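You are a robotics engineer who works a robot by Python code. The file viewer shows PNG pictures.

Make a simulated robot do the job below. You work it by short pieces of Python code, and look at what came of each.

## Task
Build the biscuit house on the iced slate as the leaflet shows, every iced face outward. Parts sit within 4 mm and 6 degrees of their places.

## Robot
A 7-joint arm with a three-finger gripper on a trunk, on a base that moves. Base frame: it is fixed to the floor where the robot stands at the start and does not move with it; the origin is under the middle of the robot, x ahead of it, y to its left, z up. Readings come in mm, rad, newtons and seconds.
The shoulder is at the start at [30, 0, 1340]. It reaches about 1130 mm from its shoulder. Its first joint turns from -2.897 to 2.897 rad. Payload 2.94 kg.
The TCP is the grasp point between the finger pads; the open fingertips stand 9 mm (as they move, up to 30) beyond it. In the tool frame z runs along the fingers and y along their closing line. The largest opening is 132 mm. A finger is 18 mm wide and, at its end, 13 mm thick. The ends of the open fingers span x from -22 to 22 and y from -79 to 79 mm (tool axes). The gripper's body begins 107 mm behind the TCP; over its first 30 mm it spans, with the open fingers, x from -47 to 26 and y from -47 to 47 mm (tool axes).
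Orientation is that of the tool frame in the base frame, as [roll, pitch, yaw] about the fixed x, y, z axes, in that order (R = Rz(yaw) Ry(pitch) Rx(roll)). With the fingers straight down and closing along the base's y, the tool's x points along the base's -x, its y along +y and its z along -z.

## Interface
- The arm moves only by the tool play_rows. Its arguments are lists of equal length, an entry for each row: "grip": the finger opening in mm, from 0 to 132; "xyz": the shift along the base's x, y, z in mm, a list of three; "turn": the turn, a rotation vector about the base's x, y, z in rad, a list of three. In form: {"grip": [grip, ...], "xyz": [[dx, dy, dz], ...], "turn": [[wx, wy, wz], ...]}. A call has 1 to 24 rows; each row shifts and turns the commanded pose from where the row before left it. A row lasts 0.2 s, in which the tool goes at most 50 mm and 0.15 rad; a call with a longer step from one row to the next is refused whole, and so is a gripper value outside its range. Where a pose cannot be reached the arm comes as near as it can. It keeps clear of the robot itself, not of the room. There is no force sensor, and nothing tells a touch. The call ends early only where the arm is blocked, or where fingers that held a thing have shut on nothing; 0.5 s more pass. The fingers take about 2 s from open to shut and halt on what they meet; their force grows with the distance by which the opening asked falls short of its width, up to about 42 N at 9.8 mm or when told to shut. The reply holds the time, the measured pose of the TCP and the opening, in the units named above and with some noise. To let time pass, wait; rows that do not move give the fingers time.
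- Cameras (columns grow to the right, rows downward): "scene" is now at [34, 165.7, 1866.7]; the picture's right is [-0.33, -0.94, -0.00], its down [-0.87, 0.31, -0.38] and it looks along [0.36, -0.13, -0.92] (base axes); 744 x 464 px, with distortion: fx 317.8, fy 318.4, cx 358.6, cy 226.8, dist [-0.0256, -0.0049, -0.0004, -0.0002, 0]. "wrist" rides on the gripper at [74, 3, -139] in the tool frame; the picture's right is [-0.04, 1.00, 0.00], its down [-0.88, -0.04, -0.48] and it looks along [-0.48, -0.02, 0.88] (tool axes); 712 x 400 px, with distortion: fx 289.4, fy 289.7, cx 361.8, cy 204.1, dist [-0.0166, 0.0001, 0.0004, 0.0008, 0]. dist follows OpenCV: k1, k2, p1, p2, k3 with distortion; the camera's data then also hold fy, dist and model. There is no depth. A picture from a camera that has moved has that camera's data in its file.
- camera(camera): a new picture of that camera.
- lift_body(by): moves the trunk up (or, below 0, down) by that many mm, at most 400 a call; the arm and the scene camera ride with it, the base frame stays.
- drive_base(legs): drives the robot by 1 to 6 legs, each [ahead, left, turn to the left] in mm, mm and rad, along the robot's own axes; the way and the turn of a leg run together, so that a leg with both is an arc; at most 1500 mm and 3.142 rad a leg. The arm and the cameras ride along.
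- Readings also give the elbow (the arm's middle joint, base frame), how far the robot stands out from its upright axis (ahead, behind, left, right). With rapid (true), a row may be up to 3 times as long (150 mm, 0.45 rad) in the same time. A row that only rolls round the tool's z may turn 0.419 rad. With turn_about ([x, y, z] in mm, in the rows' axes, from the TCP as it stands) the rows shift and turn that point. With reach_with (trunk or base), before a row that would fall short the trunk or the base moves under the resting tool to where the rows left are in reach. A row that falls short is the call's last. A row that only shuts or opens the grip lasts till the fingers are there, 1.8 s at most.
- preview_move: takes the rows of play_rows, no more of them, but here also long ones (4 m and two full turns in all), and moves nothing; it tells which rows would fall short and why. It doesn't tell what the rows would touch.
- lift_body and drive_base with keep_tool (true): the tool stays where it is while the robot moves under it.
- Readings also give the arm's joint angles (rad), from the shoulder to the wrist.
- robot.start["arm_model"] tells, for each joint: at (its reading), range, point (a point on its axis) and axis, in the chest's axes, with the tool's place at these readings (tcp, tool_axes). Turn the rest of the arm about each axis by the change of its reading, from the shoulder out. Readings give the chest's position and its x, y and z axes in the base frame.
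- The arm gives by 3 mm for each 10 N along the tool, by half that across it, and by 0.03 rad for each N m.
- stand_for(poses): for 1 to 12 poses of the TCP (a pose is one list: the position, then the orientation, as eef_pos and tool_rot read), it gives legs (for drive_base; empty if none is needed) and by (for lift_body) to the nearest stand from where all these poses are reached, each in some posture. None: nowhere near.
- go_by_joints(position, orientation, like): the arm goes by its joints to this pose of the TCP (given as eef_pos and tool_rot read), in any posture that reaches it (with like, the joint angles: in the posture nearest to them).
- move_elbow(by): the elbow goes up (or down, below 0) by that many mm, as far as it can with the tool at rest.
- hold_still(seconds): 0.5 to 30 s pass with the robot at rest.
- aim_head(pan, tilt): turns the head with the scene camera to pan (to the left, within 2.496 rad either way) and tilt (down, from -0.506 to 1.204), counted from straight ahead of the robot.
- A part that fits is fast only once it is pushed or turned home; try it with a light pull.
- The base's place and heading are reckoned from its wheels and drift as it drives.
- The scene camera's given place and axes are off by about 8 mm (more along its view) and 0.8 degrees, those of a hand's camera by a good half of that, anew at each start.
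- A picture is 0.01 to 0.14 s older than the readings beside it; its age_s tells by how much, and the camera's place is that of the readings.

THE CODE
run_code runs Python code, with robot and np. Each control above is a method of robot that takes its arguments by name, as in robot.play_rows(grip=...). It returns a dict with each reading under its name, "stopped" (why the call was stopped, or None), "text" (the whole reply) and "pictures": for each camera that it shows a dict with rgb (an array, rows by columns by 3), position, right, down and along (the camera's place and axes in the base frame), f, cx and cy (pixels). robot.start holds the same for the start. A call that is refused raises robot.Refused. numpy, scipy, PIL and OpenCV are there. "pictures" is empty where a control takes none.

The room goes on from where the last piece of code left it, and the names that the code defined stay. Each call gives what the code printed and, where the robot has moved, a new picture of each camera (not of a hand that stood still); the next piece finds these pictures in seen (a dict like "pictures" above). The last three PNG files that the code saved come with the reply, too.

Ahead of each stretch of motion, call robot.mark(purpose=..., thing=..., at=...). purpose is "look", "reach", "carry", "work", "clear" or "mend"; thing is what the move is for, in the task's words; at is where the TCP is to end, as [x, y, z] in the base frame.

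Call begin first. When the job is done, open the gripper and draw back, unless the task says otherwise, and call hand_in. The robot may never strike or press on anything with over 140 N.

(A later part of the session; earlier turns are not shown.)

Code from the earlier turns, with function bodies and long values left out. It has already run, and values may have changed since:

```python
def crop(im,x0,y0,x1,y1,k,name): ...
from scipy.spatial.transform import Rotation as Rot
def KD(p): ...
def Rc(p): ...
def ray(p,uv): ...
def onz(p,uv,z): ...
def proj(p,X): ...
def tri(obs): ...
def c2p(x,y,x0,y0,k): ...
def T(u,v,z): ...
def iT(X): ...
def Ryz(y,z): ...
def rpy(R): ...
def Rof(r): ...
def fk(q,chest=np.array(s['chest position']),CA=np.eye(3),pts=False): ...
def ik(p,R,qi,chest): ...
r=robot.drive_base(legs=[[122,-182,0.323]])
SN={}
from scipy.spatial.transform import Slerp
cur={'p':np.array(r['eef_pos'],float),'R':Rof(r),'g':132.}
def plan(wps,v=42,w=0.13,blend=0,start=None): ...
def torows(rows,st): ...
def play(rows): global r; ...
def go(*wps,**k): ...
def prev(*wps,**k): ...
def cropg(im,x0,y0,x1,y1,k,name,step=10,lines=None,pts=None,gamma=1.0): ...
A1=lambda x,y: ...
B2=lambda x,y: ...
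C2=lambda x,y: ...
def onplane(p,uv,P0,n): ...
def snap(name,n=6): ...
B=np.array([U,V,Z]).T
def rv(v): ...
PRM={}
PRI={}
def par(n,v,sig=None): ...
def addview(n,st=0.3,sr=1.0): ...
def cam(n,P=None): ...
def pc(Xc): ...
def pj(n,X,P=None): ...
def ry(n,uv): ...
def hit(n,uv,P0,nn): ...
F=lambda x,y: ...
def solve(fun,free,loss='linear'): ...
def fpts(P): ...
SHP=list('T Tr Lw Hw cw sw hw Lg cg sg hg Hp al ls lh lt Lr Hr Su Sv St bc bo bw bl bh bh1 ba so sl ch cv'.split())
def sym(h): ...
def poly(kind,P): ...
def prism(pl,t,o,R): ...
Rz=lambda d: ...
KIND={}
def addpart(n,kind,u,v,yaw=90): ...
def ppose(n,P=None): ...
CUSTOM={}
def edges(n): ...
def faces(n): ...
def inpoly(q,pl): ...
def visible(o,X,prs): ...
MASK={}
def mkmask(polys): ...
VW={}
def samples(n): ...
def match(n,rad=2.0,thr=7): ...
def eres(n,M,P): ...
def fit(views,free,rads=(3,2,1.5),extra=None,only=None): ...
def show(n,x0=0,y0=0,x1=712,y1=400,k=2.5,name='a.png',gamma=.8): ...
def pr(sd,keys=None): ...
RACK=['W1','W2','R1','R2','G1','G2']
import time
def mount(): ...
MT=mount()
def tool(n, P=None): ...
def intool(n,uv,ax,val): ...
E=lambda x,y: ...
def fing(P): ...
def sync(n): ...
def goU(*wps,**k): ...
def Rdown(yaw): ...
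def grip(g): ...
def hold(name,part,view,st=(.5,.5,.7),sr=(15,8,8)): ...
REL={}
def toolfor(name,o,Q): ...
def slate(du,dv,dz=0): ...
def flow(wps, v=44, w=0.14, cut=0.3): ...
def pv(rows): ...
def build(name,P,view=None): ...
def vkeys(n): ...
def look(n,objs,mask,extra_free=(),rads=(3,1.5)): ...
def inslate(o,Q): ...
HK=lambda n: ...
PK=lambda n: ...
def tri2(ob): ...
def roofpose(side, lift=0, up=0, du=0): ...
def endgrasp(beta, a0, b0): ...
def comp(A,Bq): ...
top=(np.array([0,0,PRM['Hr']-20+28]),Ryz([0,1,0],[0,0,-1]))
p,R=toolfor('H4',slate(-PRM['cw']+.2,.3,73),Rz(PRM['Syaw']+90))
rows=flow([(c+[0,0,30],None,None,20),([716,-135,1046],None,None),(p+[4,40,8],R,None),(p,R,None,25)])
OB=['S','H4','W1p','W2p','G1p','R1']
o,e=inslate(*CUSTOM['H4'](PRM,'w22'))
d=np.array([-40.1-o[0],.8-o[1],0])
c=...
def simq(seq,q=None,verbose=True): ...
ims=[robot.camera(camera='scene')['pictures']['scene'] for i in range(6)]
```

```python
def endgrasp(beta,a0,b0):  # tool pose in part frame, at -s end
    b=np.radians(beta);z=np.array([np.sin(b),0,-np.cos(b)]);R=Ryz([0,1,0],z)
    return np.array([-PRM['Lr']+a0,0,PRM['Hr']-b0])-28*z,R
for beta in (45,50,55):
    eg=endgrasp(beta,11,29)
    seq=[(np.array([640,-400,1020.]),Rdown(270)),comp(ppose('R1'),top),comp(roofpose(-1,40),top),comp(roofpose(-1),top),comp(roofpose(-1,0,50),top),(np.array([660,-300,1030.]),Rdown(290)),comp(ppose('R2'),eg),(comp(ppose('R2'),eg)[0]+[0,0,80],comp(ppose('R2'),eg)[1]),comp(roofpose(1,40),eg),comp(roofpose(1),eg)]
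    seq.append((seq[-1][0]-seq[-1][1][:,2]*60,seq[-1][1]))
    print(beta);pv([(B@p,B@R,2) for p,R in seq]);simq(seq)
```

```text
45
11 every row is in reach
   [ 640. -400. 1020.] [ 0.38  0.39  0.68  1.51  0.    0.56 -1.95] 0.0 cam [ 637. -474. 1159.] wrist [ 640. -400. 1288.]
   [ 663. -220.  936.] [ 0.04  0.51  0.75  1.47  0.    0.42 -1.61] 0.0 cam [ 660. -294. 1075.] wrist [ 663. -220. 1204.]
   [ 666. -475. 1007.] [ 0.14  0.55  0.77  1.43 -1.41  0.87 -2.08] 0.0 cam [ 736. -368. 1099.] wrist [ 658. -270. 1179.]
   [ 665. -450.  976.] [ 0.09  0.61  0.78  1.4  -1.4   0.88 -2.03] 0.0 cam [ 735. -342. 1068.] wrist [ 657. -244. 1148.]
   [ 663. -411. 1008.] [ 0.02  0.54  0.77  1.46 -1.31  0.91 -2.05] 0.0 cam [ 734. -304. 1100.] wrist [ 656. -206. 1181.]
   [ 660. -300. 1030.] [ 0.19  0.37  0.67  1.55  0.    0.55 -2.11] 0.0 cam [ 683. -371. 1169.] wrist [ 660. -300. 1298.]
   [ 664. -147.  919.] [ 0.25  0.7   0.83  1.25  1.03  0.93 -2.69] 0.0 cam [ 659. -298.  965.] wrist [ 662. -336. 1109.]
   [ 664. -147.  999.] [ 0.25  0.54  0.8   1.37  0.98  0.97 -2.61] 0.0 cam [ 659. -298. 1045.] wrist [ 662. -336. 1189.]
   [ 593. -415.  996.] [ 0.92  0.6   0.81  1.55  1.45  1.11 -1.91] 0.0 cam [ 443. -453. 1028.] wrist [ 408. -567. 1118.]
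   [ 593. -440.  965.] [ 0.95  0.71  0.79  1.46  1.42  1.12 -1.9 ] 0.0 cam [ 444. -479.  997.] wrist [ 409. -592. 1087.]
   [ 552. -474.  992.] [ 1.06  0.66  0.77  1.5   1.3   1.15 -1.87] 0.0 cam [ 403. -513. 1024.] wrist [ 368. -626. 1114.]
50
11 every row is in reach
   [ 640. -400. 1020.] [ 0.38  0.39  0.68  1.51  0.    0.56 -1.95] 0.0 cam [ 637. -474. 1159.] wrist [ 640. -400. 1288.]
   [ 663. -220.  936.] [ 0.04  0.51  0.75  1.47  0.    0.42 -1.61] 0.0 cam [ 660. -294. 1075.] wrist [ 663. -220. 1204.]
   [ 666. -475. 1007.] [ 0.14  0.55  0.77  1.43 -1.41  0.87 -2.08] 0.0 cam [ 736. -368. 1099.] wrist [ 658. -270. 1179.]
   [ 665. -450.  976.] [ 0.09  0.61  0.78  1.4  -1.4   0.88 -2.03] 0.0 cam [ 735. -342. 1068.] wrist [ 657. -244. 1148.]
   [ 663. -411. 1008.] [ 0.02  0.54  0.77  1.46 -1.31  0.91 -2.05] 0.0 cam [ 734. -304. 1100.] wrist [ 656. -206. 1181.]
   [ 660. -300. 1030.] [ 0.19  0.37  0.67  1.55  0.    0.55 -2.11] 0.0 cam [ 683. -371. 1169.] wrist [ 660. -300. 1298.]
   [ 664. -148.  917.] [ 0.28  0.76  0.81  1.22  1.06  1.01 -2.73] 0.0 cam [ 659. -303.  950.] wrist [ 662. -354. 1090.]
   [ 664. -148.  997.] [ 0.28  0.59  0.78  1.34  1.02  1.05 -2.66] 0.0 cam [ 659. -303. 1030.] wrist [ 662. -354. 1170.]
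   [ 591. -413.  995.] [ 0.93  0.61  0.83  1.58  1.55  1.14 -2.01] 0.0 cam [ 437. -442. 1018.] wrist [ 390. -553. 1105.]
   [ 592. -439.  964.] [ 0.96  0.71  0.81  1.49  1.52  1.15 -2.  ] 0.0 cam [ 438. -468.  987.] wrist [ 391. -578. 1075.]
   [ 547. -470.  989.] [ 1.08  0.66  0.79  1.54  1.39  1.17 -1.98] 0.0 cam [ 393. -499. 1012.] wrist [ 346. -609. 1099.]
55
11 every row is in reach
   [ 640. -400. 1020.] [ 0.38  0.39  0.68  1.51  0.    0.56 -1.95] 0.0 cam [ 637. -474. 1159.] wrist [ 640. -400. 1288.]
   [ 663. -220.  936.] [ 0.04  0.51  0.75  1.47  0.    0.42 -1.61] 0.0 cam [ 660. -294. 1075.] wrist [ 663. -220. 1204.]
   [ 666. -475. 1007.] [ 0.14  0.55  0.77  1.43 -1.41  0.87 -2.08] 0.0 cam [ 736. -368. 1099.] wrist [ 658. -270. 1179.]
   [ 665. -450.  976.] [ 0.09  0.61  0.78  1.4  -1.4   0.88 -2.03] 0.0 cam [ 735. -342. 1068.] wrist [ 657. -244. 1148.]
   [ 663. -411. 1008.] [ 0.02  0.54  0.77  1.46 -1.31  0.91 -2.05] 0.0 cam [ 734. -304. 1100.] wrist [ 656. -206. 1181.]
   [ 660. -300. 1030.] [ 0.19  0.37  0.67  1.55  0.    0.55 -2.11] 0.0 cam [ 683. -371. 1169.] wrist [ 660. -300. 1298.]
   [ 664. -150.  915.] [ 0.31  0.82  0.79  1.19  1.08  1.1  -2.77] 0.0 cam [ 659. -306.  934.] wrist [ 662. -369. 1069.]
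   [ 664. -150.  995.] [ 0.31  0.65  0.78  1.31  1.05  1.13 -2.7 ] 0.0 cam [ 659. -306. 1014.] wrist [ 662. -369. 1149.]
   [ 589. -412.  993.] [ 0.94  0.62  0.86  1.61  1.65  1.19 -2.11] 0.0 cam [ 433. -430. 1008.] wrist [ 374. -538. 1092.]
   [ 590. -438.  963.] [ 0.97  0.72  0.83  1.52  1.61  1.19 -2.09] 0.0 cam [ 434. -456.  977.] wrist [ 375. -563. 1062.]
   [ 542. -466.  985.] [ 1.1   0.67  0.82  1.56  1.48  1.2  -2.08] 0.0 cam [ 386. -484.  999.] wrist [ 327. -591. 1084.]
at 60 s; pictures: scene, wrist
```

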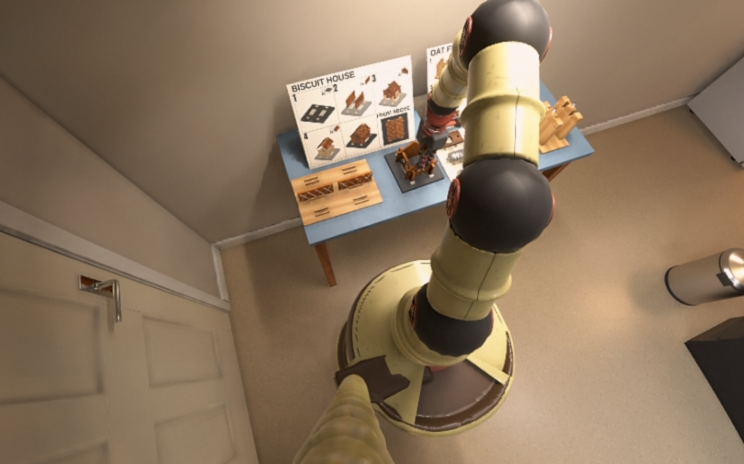

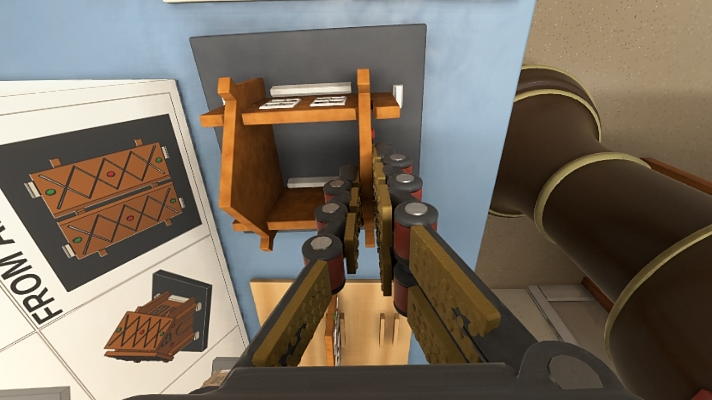

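```python
c=iT(cur['p'])
robot.mark(purpose='clear',thing='second gable',at=list(B@(c+[0,12,46])))
grip(22)
g=np.array([PRM['R1u']+.3,PRM['R1v']-1,936.]);Rg=Rdown(PRM['R1y']+180)
rows=flow([(c+[0,12,46],None,None,22),(g+[0,-55,52],Rg,None),(g+[0,-10,30],Rg,None,30),(g,Rg,None,18)]);pv(rows)
robot.mark(purpose='reach',thing='first roof panel',at=list(B@g))
play(rows)
addpart('G2p','gable',*slate(-39.9,.2)[:2],PRM['Syaw']+90);PRI['G2pl']=(0,1)
look('w24',['R1','R2'],22);show('w24');print(tool('w24'),ppose('R1')[0])
```

```text
rows 1 t 61.3 uvz [ 625.491 -452.663  967.2  ] err [-0.179 -0.102 -1.82 ] rot err [ 0.008 -0.002 -0.003] gap 22.1 q [0.475, 0.485, 0.703, 1.456, 0.021, 0.497, -2.1]
10 every row is in reach
rows 10 t 64.4 uvz [ 663.703 -219.963  934.6  ] err [ 0.014  0.643 -1.4  ] rot err [0.007 0.001 0.008] gap 22.1 q [0.047, 0.503, 0.747, 1.478, 0.021, 0.41, -1.634]
{'w24': (234, 0.22)}
w24tx -0.02±0.20; w24ty -0.30±0.26; w24tz -0.14±0.29; w24rx 0.32±1.20; w24ry 0.36±1.18; w24rz -0.19±0.74
(array([ 662.967, -219.746,  934.773]), array([[-0.002, -1.   ,  0.   ],
       [-1.   ,  0.002,  0.009],
       [-0.009, -0.   , -1.   ]])) [ 663.389 -219.606  869.084]
at 64 s; pictures: scene, wrist, a.png
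```

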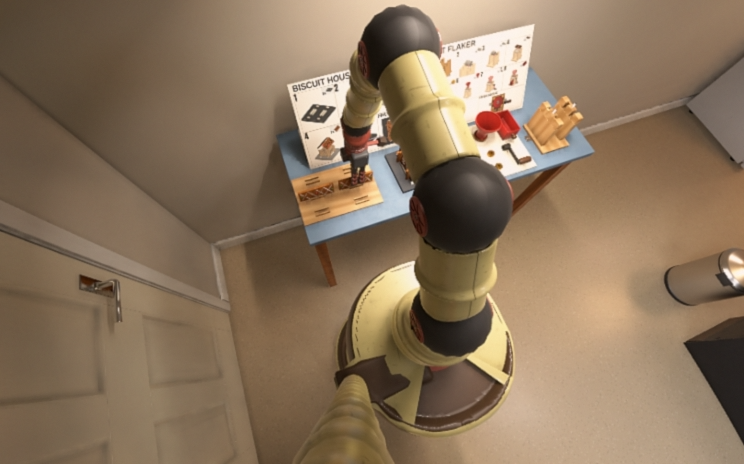

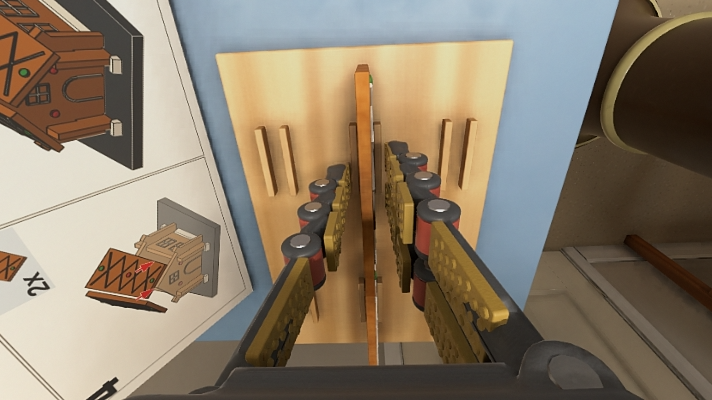

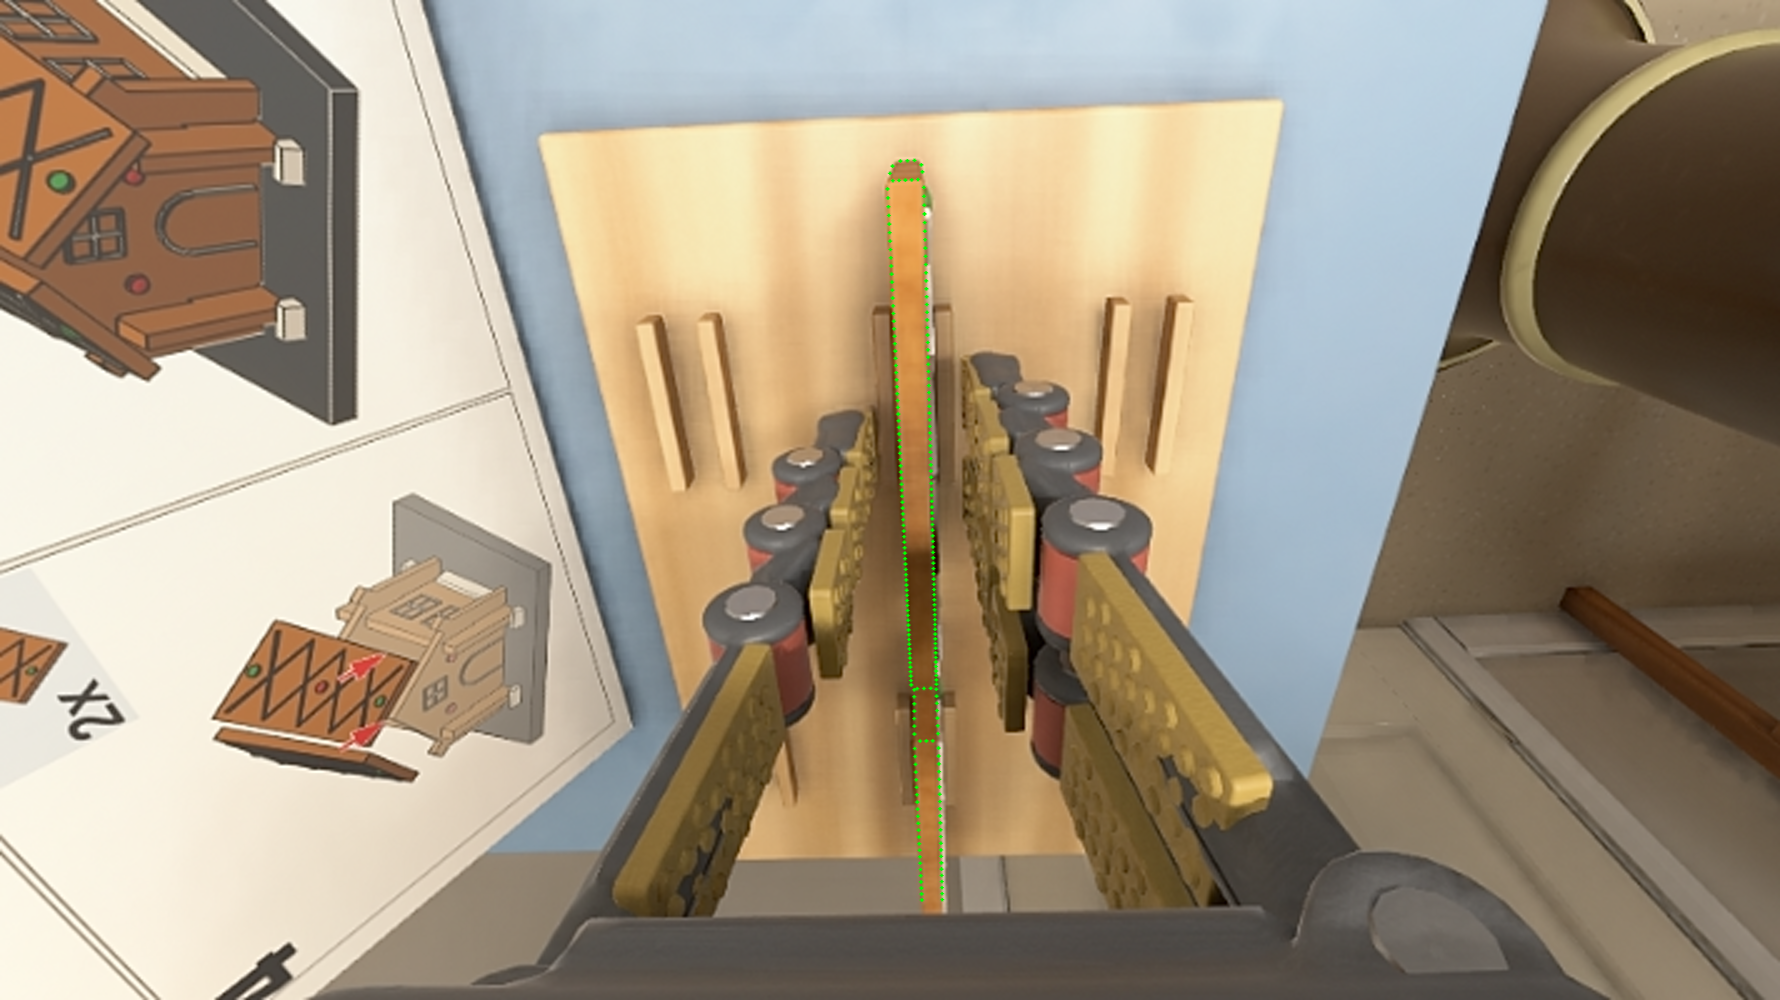

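```python
def roofpose(side,lift=0,up=0,du=0,P=None):
    P=P or PRM
    a=np.radians(40);g1=ppose('G1p',P)[0];g2=ppose('G2p',P)[0];d=g1-g2
    Rs=Rz(np.degrees(np.arctan2(d[1],d[0])));c=(g1+g2)/2;c=c-Rs[:,0]*((c-slate(0,0))@Rs[:,0])
    t=np.array([0,side*np.sin(a),np.cos(a)]);h=np.array([0,-side*np.cos(a),np.sin(a)])
    o=np.array([du,side*P['ls'],P['Hp']-P['ls']*np.tan(a)])+t*(P['Tr']/2+lift)+h*up
    return c+Rs@o,Rs@np.array([np.cross(t,h),t,h]).T
def sdf(X,kind,pose):
    pl,t=poly(kind,PRM);pl=np.array(pl);L=(X-pose[0])@pose[1];q=L[:,[0,2]];d=np.full(len(q),1e9)
    for a,b in zip(pl,np.roll(pl,-1,0)):
        k=np.clip((q-a)@(b-a)/((b-a)@(b-a)),0,1);d=np.minimum(d,np.linalg.norm(q-a-k[:,None]*(b-a),axis=1))
    d=np.where(inpoly(q,pl),-d,d);e=np.abs(L[:,1])-t
    return np.minimum(np.maximum(d,e),0)+np.hypot(np.maximum(d,0),np.maximum(e,0))
def boxpts(lo,hi,st=3):
    g=np.stack(np.meshgrid(*[np.linspace(a,b,max(2,int(abs(b-a)/st)+1)) for a,b in zip(lo,hi)]),-1).reshape(-1,3)
    return g[(np.isclose(g,lo)|np.isclose(g,hi)).any(1)]
def handpts(gap):
    h=gap/2
    return np.concatenate([boxpts((-22,h,0),(22,h+15,29)),boxpts((-9,-h-15,0),(9,-h,29)),boxpts((-22,h,-70),(22,h+22,6)),boxpts((-9,-h-22,-70),(9,-h,6)),boxpts((-24,-50,-107),(24,50,-70),6),boxpts((-55,-55,-300),(55,55,-107),8),boxpts((45,-45,-185),(108,45,-122),8)])
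BUILT={n:(KIND[n],lambda n=n:ppose(n)) for n in ['W1p','W2p','G1p','G2p','R2']}
def clear(rows,held=None,gap=7):
    hp=handpts(gap);out=[];prevr=(cur['p'],cur['R'])
    if held:
        t,Q=REL[held](PRM);pp=boxpts((-PRM['Lr'],-3.4,0),(PRM['Lr'],3.4,PRM['Hr']))@Q.T+t
    def dm(X):
        leaf=(773-X[:,0])*.819+(X[:,2]-868)*.574
        return min([sdf(X,k,f()).min() for k,f in BUILT.values()]+[leaf.min()]),X[:,2].min()
    for p,R,g in rows:
        mid=((p+prevr[0])/2,Rot.from_matrix([R,prevr[1]]).mean().as_matrix());prevr=(p,R);o=[]
        for a,Q in (mid,(p,R)):
            a=B.T@a;Q=B.T@Q;o.append(dm(hp@Q.T+a)+(dm(pp@Q.T+a) if held else ()))
        out.append(np.min(o,0))
    out=np.array(out);print(out.T.round(1));return out
grip(2)
assert 4<r['finger_gap']<9
hold('H5','R1','w24',st=(.5,1,.5),sr=(25,8,12));print(REL['H5'](PRM))
p,R=toolfor('H5',*roofpose(-1,13,9));print(p,R)
c=iT(cur['p']);Rc0=B.T@cur['R'];sl=Slerp([0,1],Rot.from_matrix([Rc0,R]));ip=lambda t:sl(t).as_matrix()
rows=flow([(c+[0,0,30],None,None,20),([662,-275,1025],ip(.25),None),(p+[0,40,42],ip(.92),None),(p+[0,2,14],R,None,30),(p,R,None,15)]);pv(rows);cl=clear(rows,'H5')
assert cl[:,0].min()>8 and cl[:,2].min()>7
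robot.mark(purpose='carry',thing='first roof panel',at=list(B@toolfor('H5',*roofpose(-1))[0]))
play(rows)
HO=['S','W1p','W2p','G1p','G2p']
look('w25',HO+['H5'],7,HK('H5')+['G2pu','G2pv','G2py'])
def rel2(A,Bq): return Bq[1].T@(A[0]-Bq[0]),np.degrees(Rot.from_matrix(Bq[1].T@A[1]).as_rotvec())
print(rel2(CUSTOM['H5'](PRM,'w25'),roofpose(-1)),inslate(*ppose('G2p')));show('w25',150,40,450,320,5)
```

```text
rows 1 t 65.6 uvz [ 663.828 -220.848  933.6  ] err [ 0.139 -0.242 -2.4  ] rot err [0.007 0.002 0.008] gap 6.6 q [0.047, 0.504, 0.747, 1.478, 0.019, 0.41, -1.63]
(array([ 0.48 , -0.407, 65.687]), array([[-1.   , -0.007, -0.009],
       [-0.007,  1.   , -0.   ],
       [ 0.009, -0.   , -1.   ]]))
[ 665.03  -451.691  991.246] [[ 0.999  0.039  0.028]
 [ 0.047 -0.642 -0.765]
 [-0.011  0.766 -0.643]]
16 every row is in reach
[[ 61.   66.3  83.9 108.3 108.7 101.   92.3  84.8  77.5  70.4  65.7  57.2  50.3  35.2  27.4  24.5]
 [916.9 935.9 953.5 970.5 984.6 991.1 992.2 992.6 993.2 994.1 995.1 996.4 997.6 989.9 973.7 958.3]
 [ 20.8  25.8  40.7  63.9  56.3  48.5  42.9  41.5  34.3  27.5  21.6  16.2  11.9   7.9  16.7   9.9]
 [879.6 898.1 914.5 930.3 944.  950.8 952.7 954.7 957.5 961.1 965.5 970.6 975.9 974.2 960.6 946.1]]
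rows 16 t 69.3 uvz [ 664.007 -452.897  990.   ] err [-1.023 -1.206 -1.246] rot err [-0.003  0.003 -0.003] gap 6.6 q [0.093, 0.586, 0.749, 1.452, -1.4, 0.885, -2.044]
{'w25': (1375, 0.24)}
w25tx -2.53±0.13; w25ty -1.46±0.07; w25tz 0.72±0.10; w25rx -4.57±0.36; w25ry 3.94±0.68; w25rz -3.89±0.40; H5tx -0.32±0.09; H5ty 0.01±0.13; H5tz -1.17±0.31; H5rx 31.23±7.28; H5ry 1.78±2.98; H5rz -3.11±0.88; G2pu 624.75±0.21; G2pv -451.68±0.08; G2py 92.19±0.26
(array([ 1.536, 10.437,  8.608]), array([-1.618, -0.563,  0.423])) (array([-40.093,   0.035,   0.   ]), array([ 0.   ,  0.   , 90.144]))
at 69 s; pictures: scene, wrist, a.png
```

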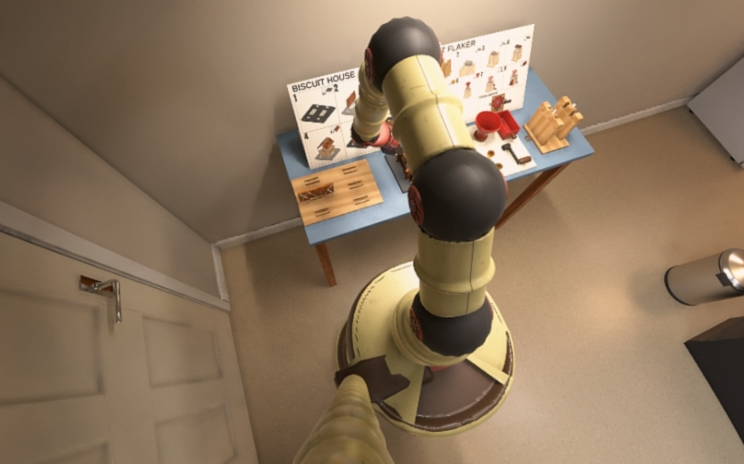

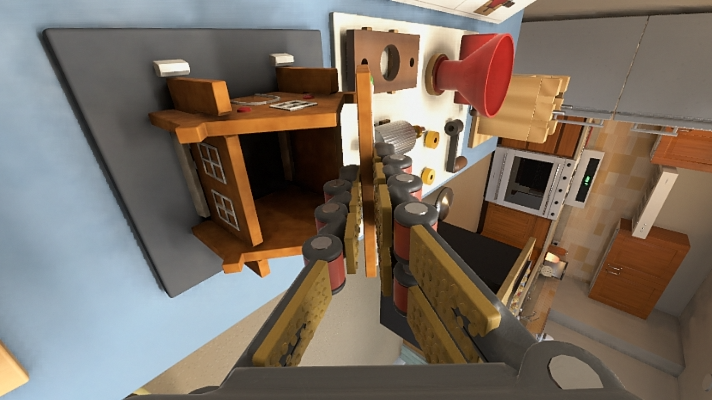

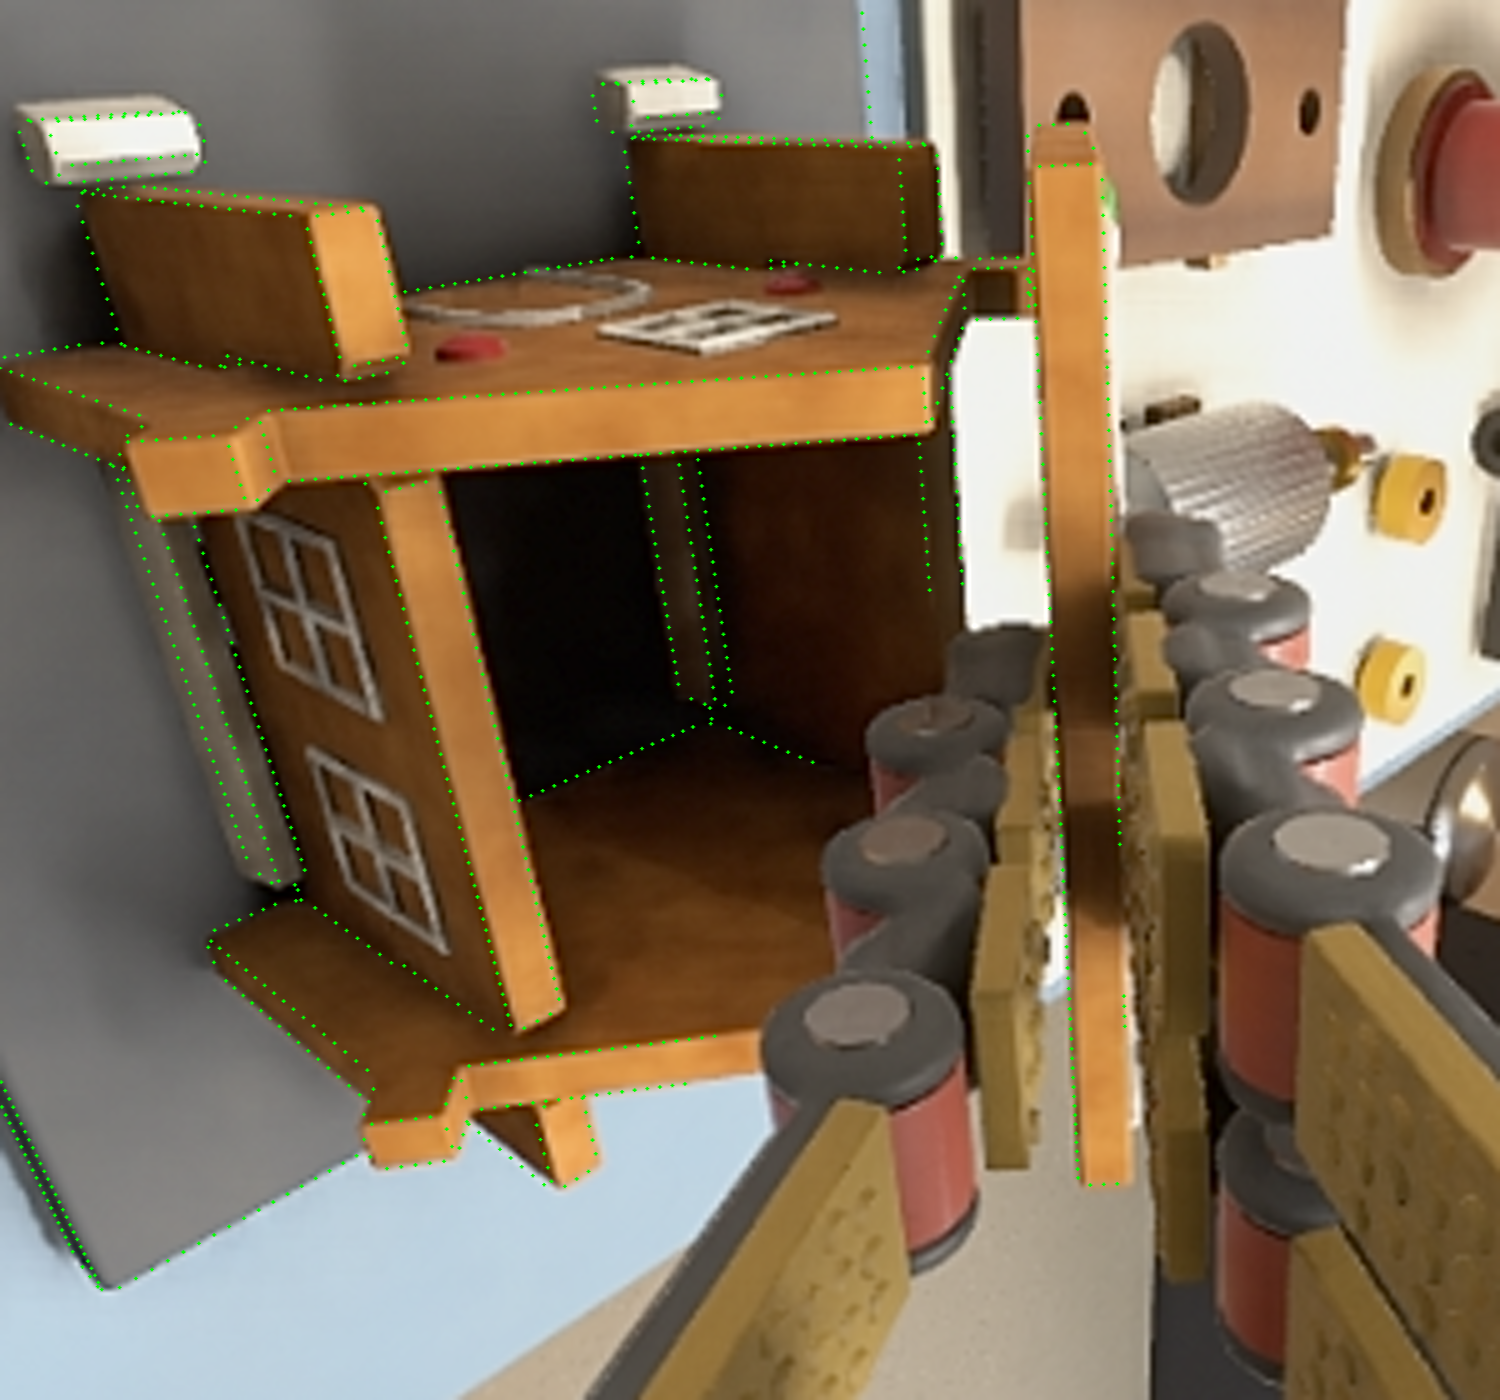

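```python
_b2=build
def build(name,P,view=None):
    return _b2(name,P,view)[:1]
for k in 'bi bO bx bz si sO sh bl bh sl'.split(): PRI[k]=(PRM[k],.01)
PRM['H5rx']=10
for k in vkeys('w25'): PRI[k]=(0,1.0 if k[3]=='t' else 2.5)
CAL=['w2','w3','w4','w5','w7','w10','w12','w13','w14','w16','w17','w21','w23','w25']
free=[k for k in PRM if k[:2] in('ct','cr') or k[0]=='f']+[k for k in SHP if k not in 'bi bO bx bz si sO sh bl bh sl bc'.split()]+['zr','zs','Scu','Scv','Syaw']+sum([vkeys(n) for n in CAL],[])+sum([PK(n) for n in RACK+HO[1:]],[])+sum([HK('H%d'%i) for i in range(1,6)],[])
t0=time.time();sd=fit(CAL,free,rads=(1.5,1.3),extra=fing);print(time.time()-t0);pr(sd,[k for k in sd if k[0] not in 'wH' or k[:3]=='w25' or k[:2]=='H5'])
print(rel2(CUSTOM['H5'](PRM,'w25'),roofpose(-1)))
for n in HO[1:]: print(n,inslate(*ppose(n)))
show('w25',320,55,400,135,14)
```

```text
{'w2': (1194, 0.12), 'w3': (767, 0.09), 'w4': (983, 0.11), 'w5': (998, 0.15), 'w7': (996, 0.1), 'w10': (871, 0.15), 'w12': (980, 0.13), 'w13': (964, 0.12), 'w14': (639, 0.14), 'w16': (625, 0.08), 'w17': (628, 0.12), 'w21': (773, 0.13), 'w23': (894, 0.13), 'w25': (1208, 0.15)}
37.100242137908936
ctx -1.28±0.14; crx -2.99±0.42; cty 2.74±0.18; cry -9.64±0.55; ctz -0.24±0.30; crz -1.76±0.72; f1y 20.22±0.20; f1z 26.40±1.04; f2y 21.96±0.26; f2z -23.18±0.86; f3y 22.77±0.24; f3z -49.02±0.67; f4y 66.00±0.33; f4z 5.67±0.88; fx 0.19±0.32; fy 0.26±0.15; T 6.78±0.01; Tr 6.72±0.02; Lw 59.67±0.06; cw 39.91±0.04; sw 4.40±0.03; hw 29.84±0.15; Lg 55.98±0.06; cg 37.98±0.05; sg 4.51±0.03; hg 31.25±0.11; al 40.07±0.04; ls 48.67±0.05; lh 8.98±0.05; lt 9.40±0.05; Lr 62.29±0.07; Su 84.62±0.08; Sv 84.60±0.08; St 12.34±0.14; ch 1.85±0.04; cv 2.92±0.09; zr 868.82±0.29; zs 873.99±0.30; Scu 665.04±0.18; Scv -450.79±0.18; Syaw 2.07±0.05; w25tx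 -2.13±0.34; w25ty -1.22±0.23; w25tz 0.72±0.24; w25rx -3.15±0.91; w25ry 5.42±0.86; w25rz -0.86±0.68; W1u 598.68±0.16; W1v -219.21±0.15; W1y 89.56±0.05; W1l -0.25±0.06; W2u 599.68±0.23; W2v -75.14±0.23; W2y 89.53±0.06; W2l -0.06±0.07; R1u 663.57±0.16; R1v -219.66±0.15; R1y 89.51±0.05; R1l -0.09±0.04; R2u 664.70±0.23; R2v -75.60±0.23; R2y 89.52±0.06; R2l -0.05±0.06; G1u 728.58±0.18; G1v -220.16±0.16; G1y 89.50±0.05; G1l -0.23±0.04; G2u 729.74±0.24; G2v -76.17±0.24; G2y 89.55±0.06; G2l -0.16±0.05; W1pu 663.46±0.16; W1pv -412.02±0.17; W1py 2.11±0.05; W1pl 0.13±0.05; W2pu 666.07±0.20; W2pv -488.04±0.21; W2py 182.08±0.05; W2pl -0.01±0.05; G1pu 704.19±0.19; G1pv -448.30±0.19; G1py -87.64±0.06; G1pl -0.02±0.05; G2pu 624.59±0.30; G2pv -452.16±0.20; G2py 92.02±0.25; G2pl 0.30±0.15; H5tx -0.35±0.15; H5ty 0.02±0.16; H5tz -0.85±0.34; H5rx 20.24±5.62; H5ry 1.71±2.97; H5rz -4.17±1.20
(array([ 1.568, 10.898,  8.464]), array([-0.826, -0.356,  0.494]))
W1p (array([-0.172, 38.802,  0.   ]), array([0.13 , 0.   , 0.044]))
W2p (array([ -0.31 , -37.258,   0.   ]), array([  -0.007,    0.   , -179.99 ]))
G1p (array([39.221,  1.072,  0.   ]), array([ -0.02 ,   0.   , -89.711]))
G2p (array([-40.469,   0.092,   0.   ]), array([ 0.298,  0.   , 89.955]))
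at 69 s; pictures: a.png
```

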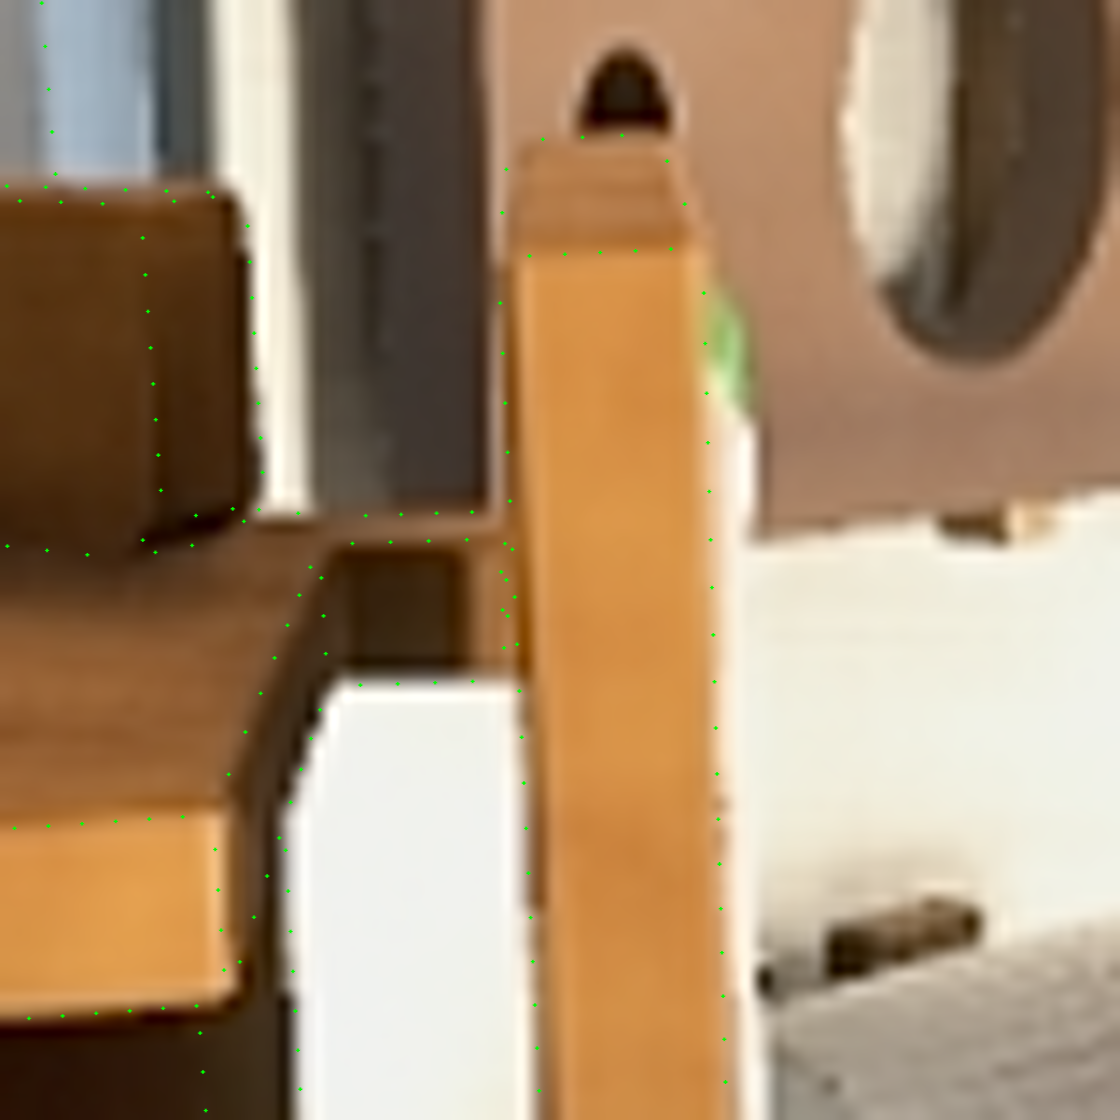

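```python
PRM['H5rx']=11;PRI['H5rx']=(10,4)
def cmdfor(held,view,tgt):
    o,Q=CUSTOM[held](PRM,view);D=tgt[1]@Q.T;c=SN[view]['cmd']
    return tgt[0]+D@(B.T@c['p']-o),D@B.T@c['R']
a=cmdfor('H5','w25',roofpose(-1,2,3.5));b=cmdfor('H5','w25',roofpose(-1,0.2,0.8))
goU(a+(None,4),b+(None,2))
def look2(n,objs,mask,extra_free=(),rads=(4,2,1.5),like=None):
    snap(n);addview(n,1.5,3);VW[n]=(objs,MASK[mask])
    if like:
        for k,k2 in zip(vkeys(n),vkeys(like)): PRM[k]=PRM[k2]
    sd=fit([n],vkeys(n)+list(extra_free),rads=rads);pr(sd);return sd
look2('w26',HO+['H5'],7,HK('H5'),like='w25')
print(rel2(CUSTOM['H5'](PRM,'w26'),roofpose(-1)));show('w26',150,40,450,320,5)
```

```text
rows 5 t 71.2 uvz [ 667.172 -450.687  976.7  ] err [ 1.069 -0.533 -0.887] rot err [-0.003  0.003 -0.008] gap 6.6 q [0.086, 0.616, 0.754, 1.428, -1.412, 0.887, -2.014]
{'w26': (1173, 0.16)}
w26tx -1.44±0.09; w26ty -1.58±0.06; w26tz 0.33±0.08; w26rx -5.62±0.33; w26ry 5.48±0.52; w26rz -2.15±0.33; H5tx -0.38±0.10; H5ty 0.27±0.07; H5tz -0.77±0.30; H5rx 11.38±3.40; H5ry 1.99±3.02; H5rz -1.19±1.01
(array([-0.517,  0.495,  1.679]), array([-0.009, -0.246, -0.106]))
at 71 s; pictures: scene, wrist, a.png
```

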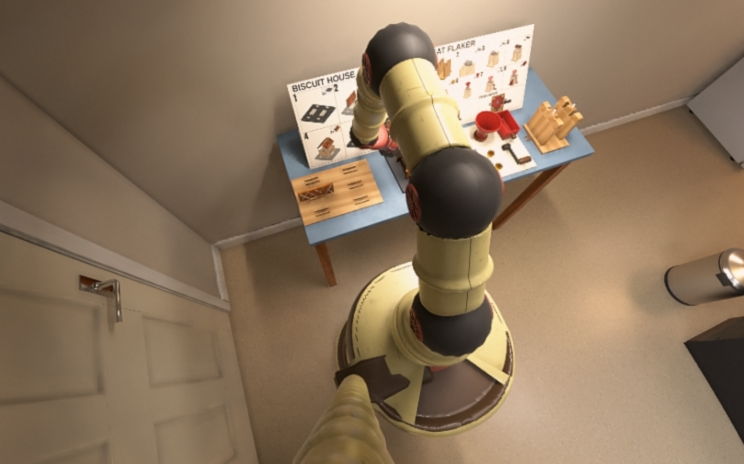

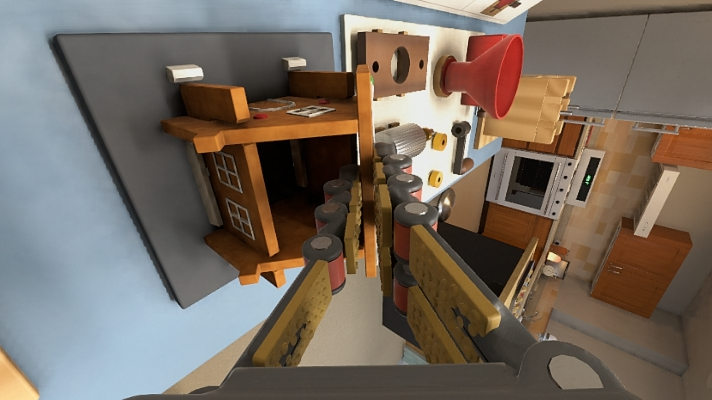

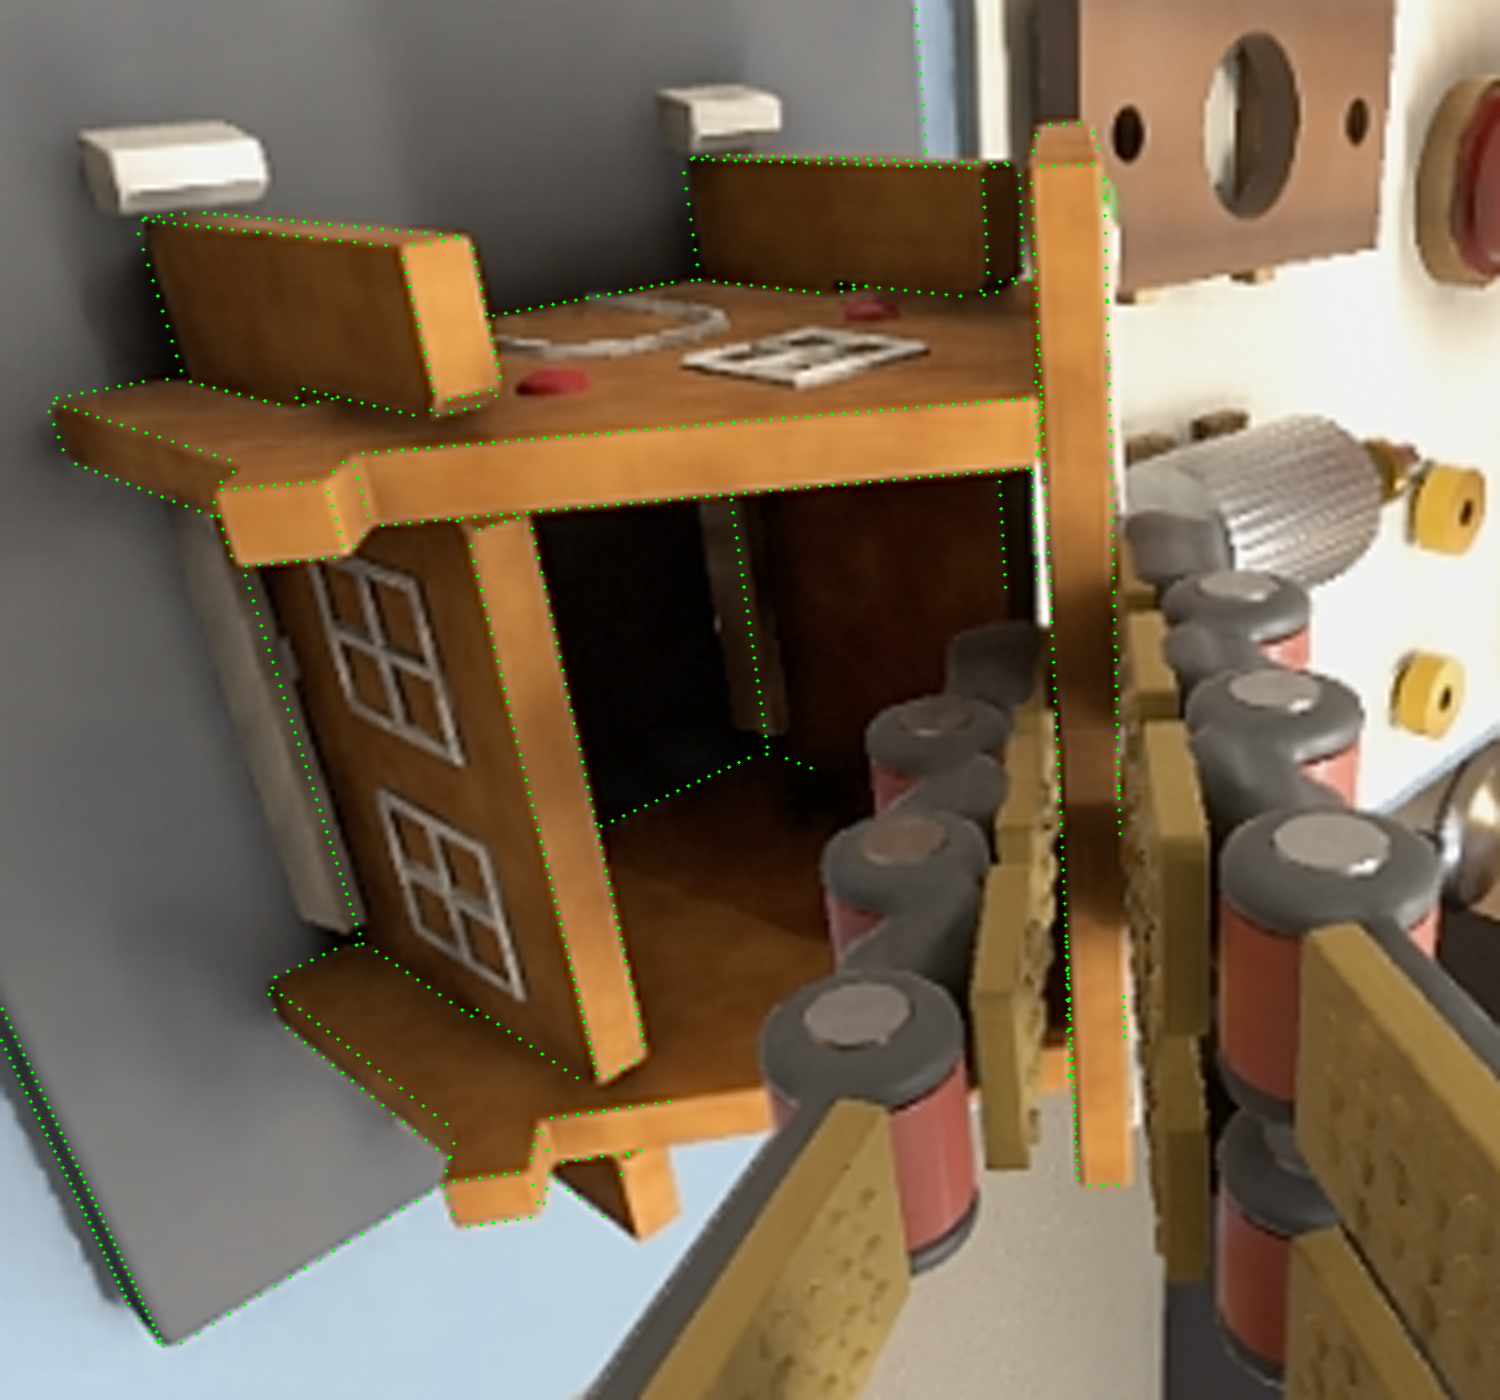

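```python
Q=roofpose(-1)[1];c=iT(cur['p'])-1.2*Q[:,2]-.2*Q[:,1]
goU((c,None,None,2))
robot.mark(purpose='clear',thing='first roof panel',at=list(B@(c+55*Q[:,2])))
grip(22)
rows=flow([(c+55*Q[:,2],None,None,19)]);clear(rows,gap=22);play(rows)
def addroof(n,side):
    KIND[n]='roof'
    for i in 'xyz': par(n+'t'+i,0,2);par(n+'r'+i,0,20)
    CUSTOM[n]=lambda P,v=None:comp(roofpose(side,P=P),(np.array([P[n+'t'+i] for i in 'xyz']),rv(np.array([P[n+'r'+i] for i in 'xyz'])/1000)))
    BUILT[n]=('roof',lambda:CUSTOM[n](PRM))
addroof('PR',-1)
look2('w27',HO+['PR'],22,HK('PR'),like='w26');show('w27',180,40,460,320,5)
```

```text
rows 1 t 71.6 uvz [ 666.444 -451.287  976.6  ] err [ 0.302 -0.343 -0.063] rot err [-0.003  0.003 -0.008] gap 6.6 q [0.087, 0.62, 0.756, 1.426, -1.414, 0.887, -2.014]
rows 1 t 72.6 uvz [ 666.224 -449.737  974.8  ] err [ 0.083  1.207 -1.863] rot err [-0.003  0.006 -0.006] gap 21.9 q [0.086, 0.618, 0.756, 1.428, -1.414, 0.887, -2.012]
[[ 20.   20.1  27.9]
 [944.  955.8 967.6]]
rows 3 t 73.8 uvz [ 664.659 -407.772 1012.   ] err [ 0.556  1.089 -0.016] rot err [-0.003  0.006 -0.006] gap 21.9 q [0.009, 0.546, 0.733, 1.494, -1.323, 0.92, -2.042]
{'w27': (1061, 0.12)}
w27tx -1.04±0.16; w27ty 0.24±0.12; w27tz -0.31±0.11; w27rx -4.11±0.50; w27ry 2.97±0.70; w27rz -1.06±0.47; PRtx -0.36±0.28; PRty 0.01±0.19; PRtz 0.70±0.62; PRrx -9.82±3.31; PRry 0.19±4.86; PRrz 1.28±1.46
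at 74 s; pictures: scene, wrist, a.png
```

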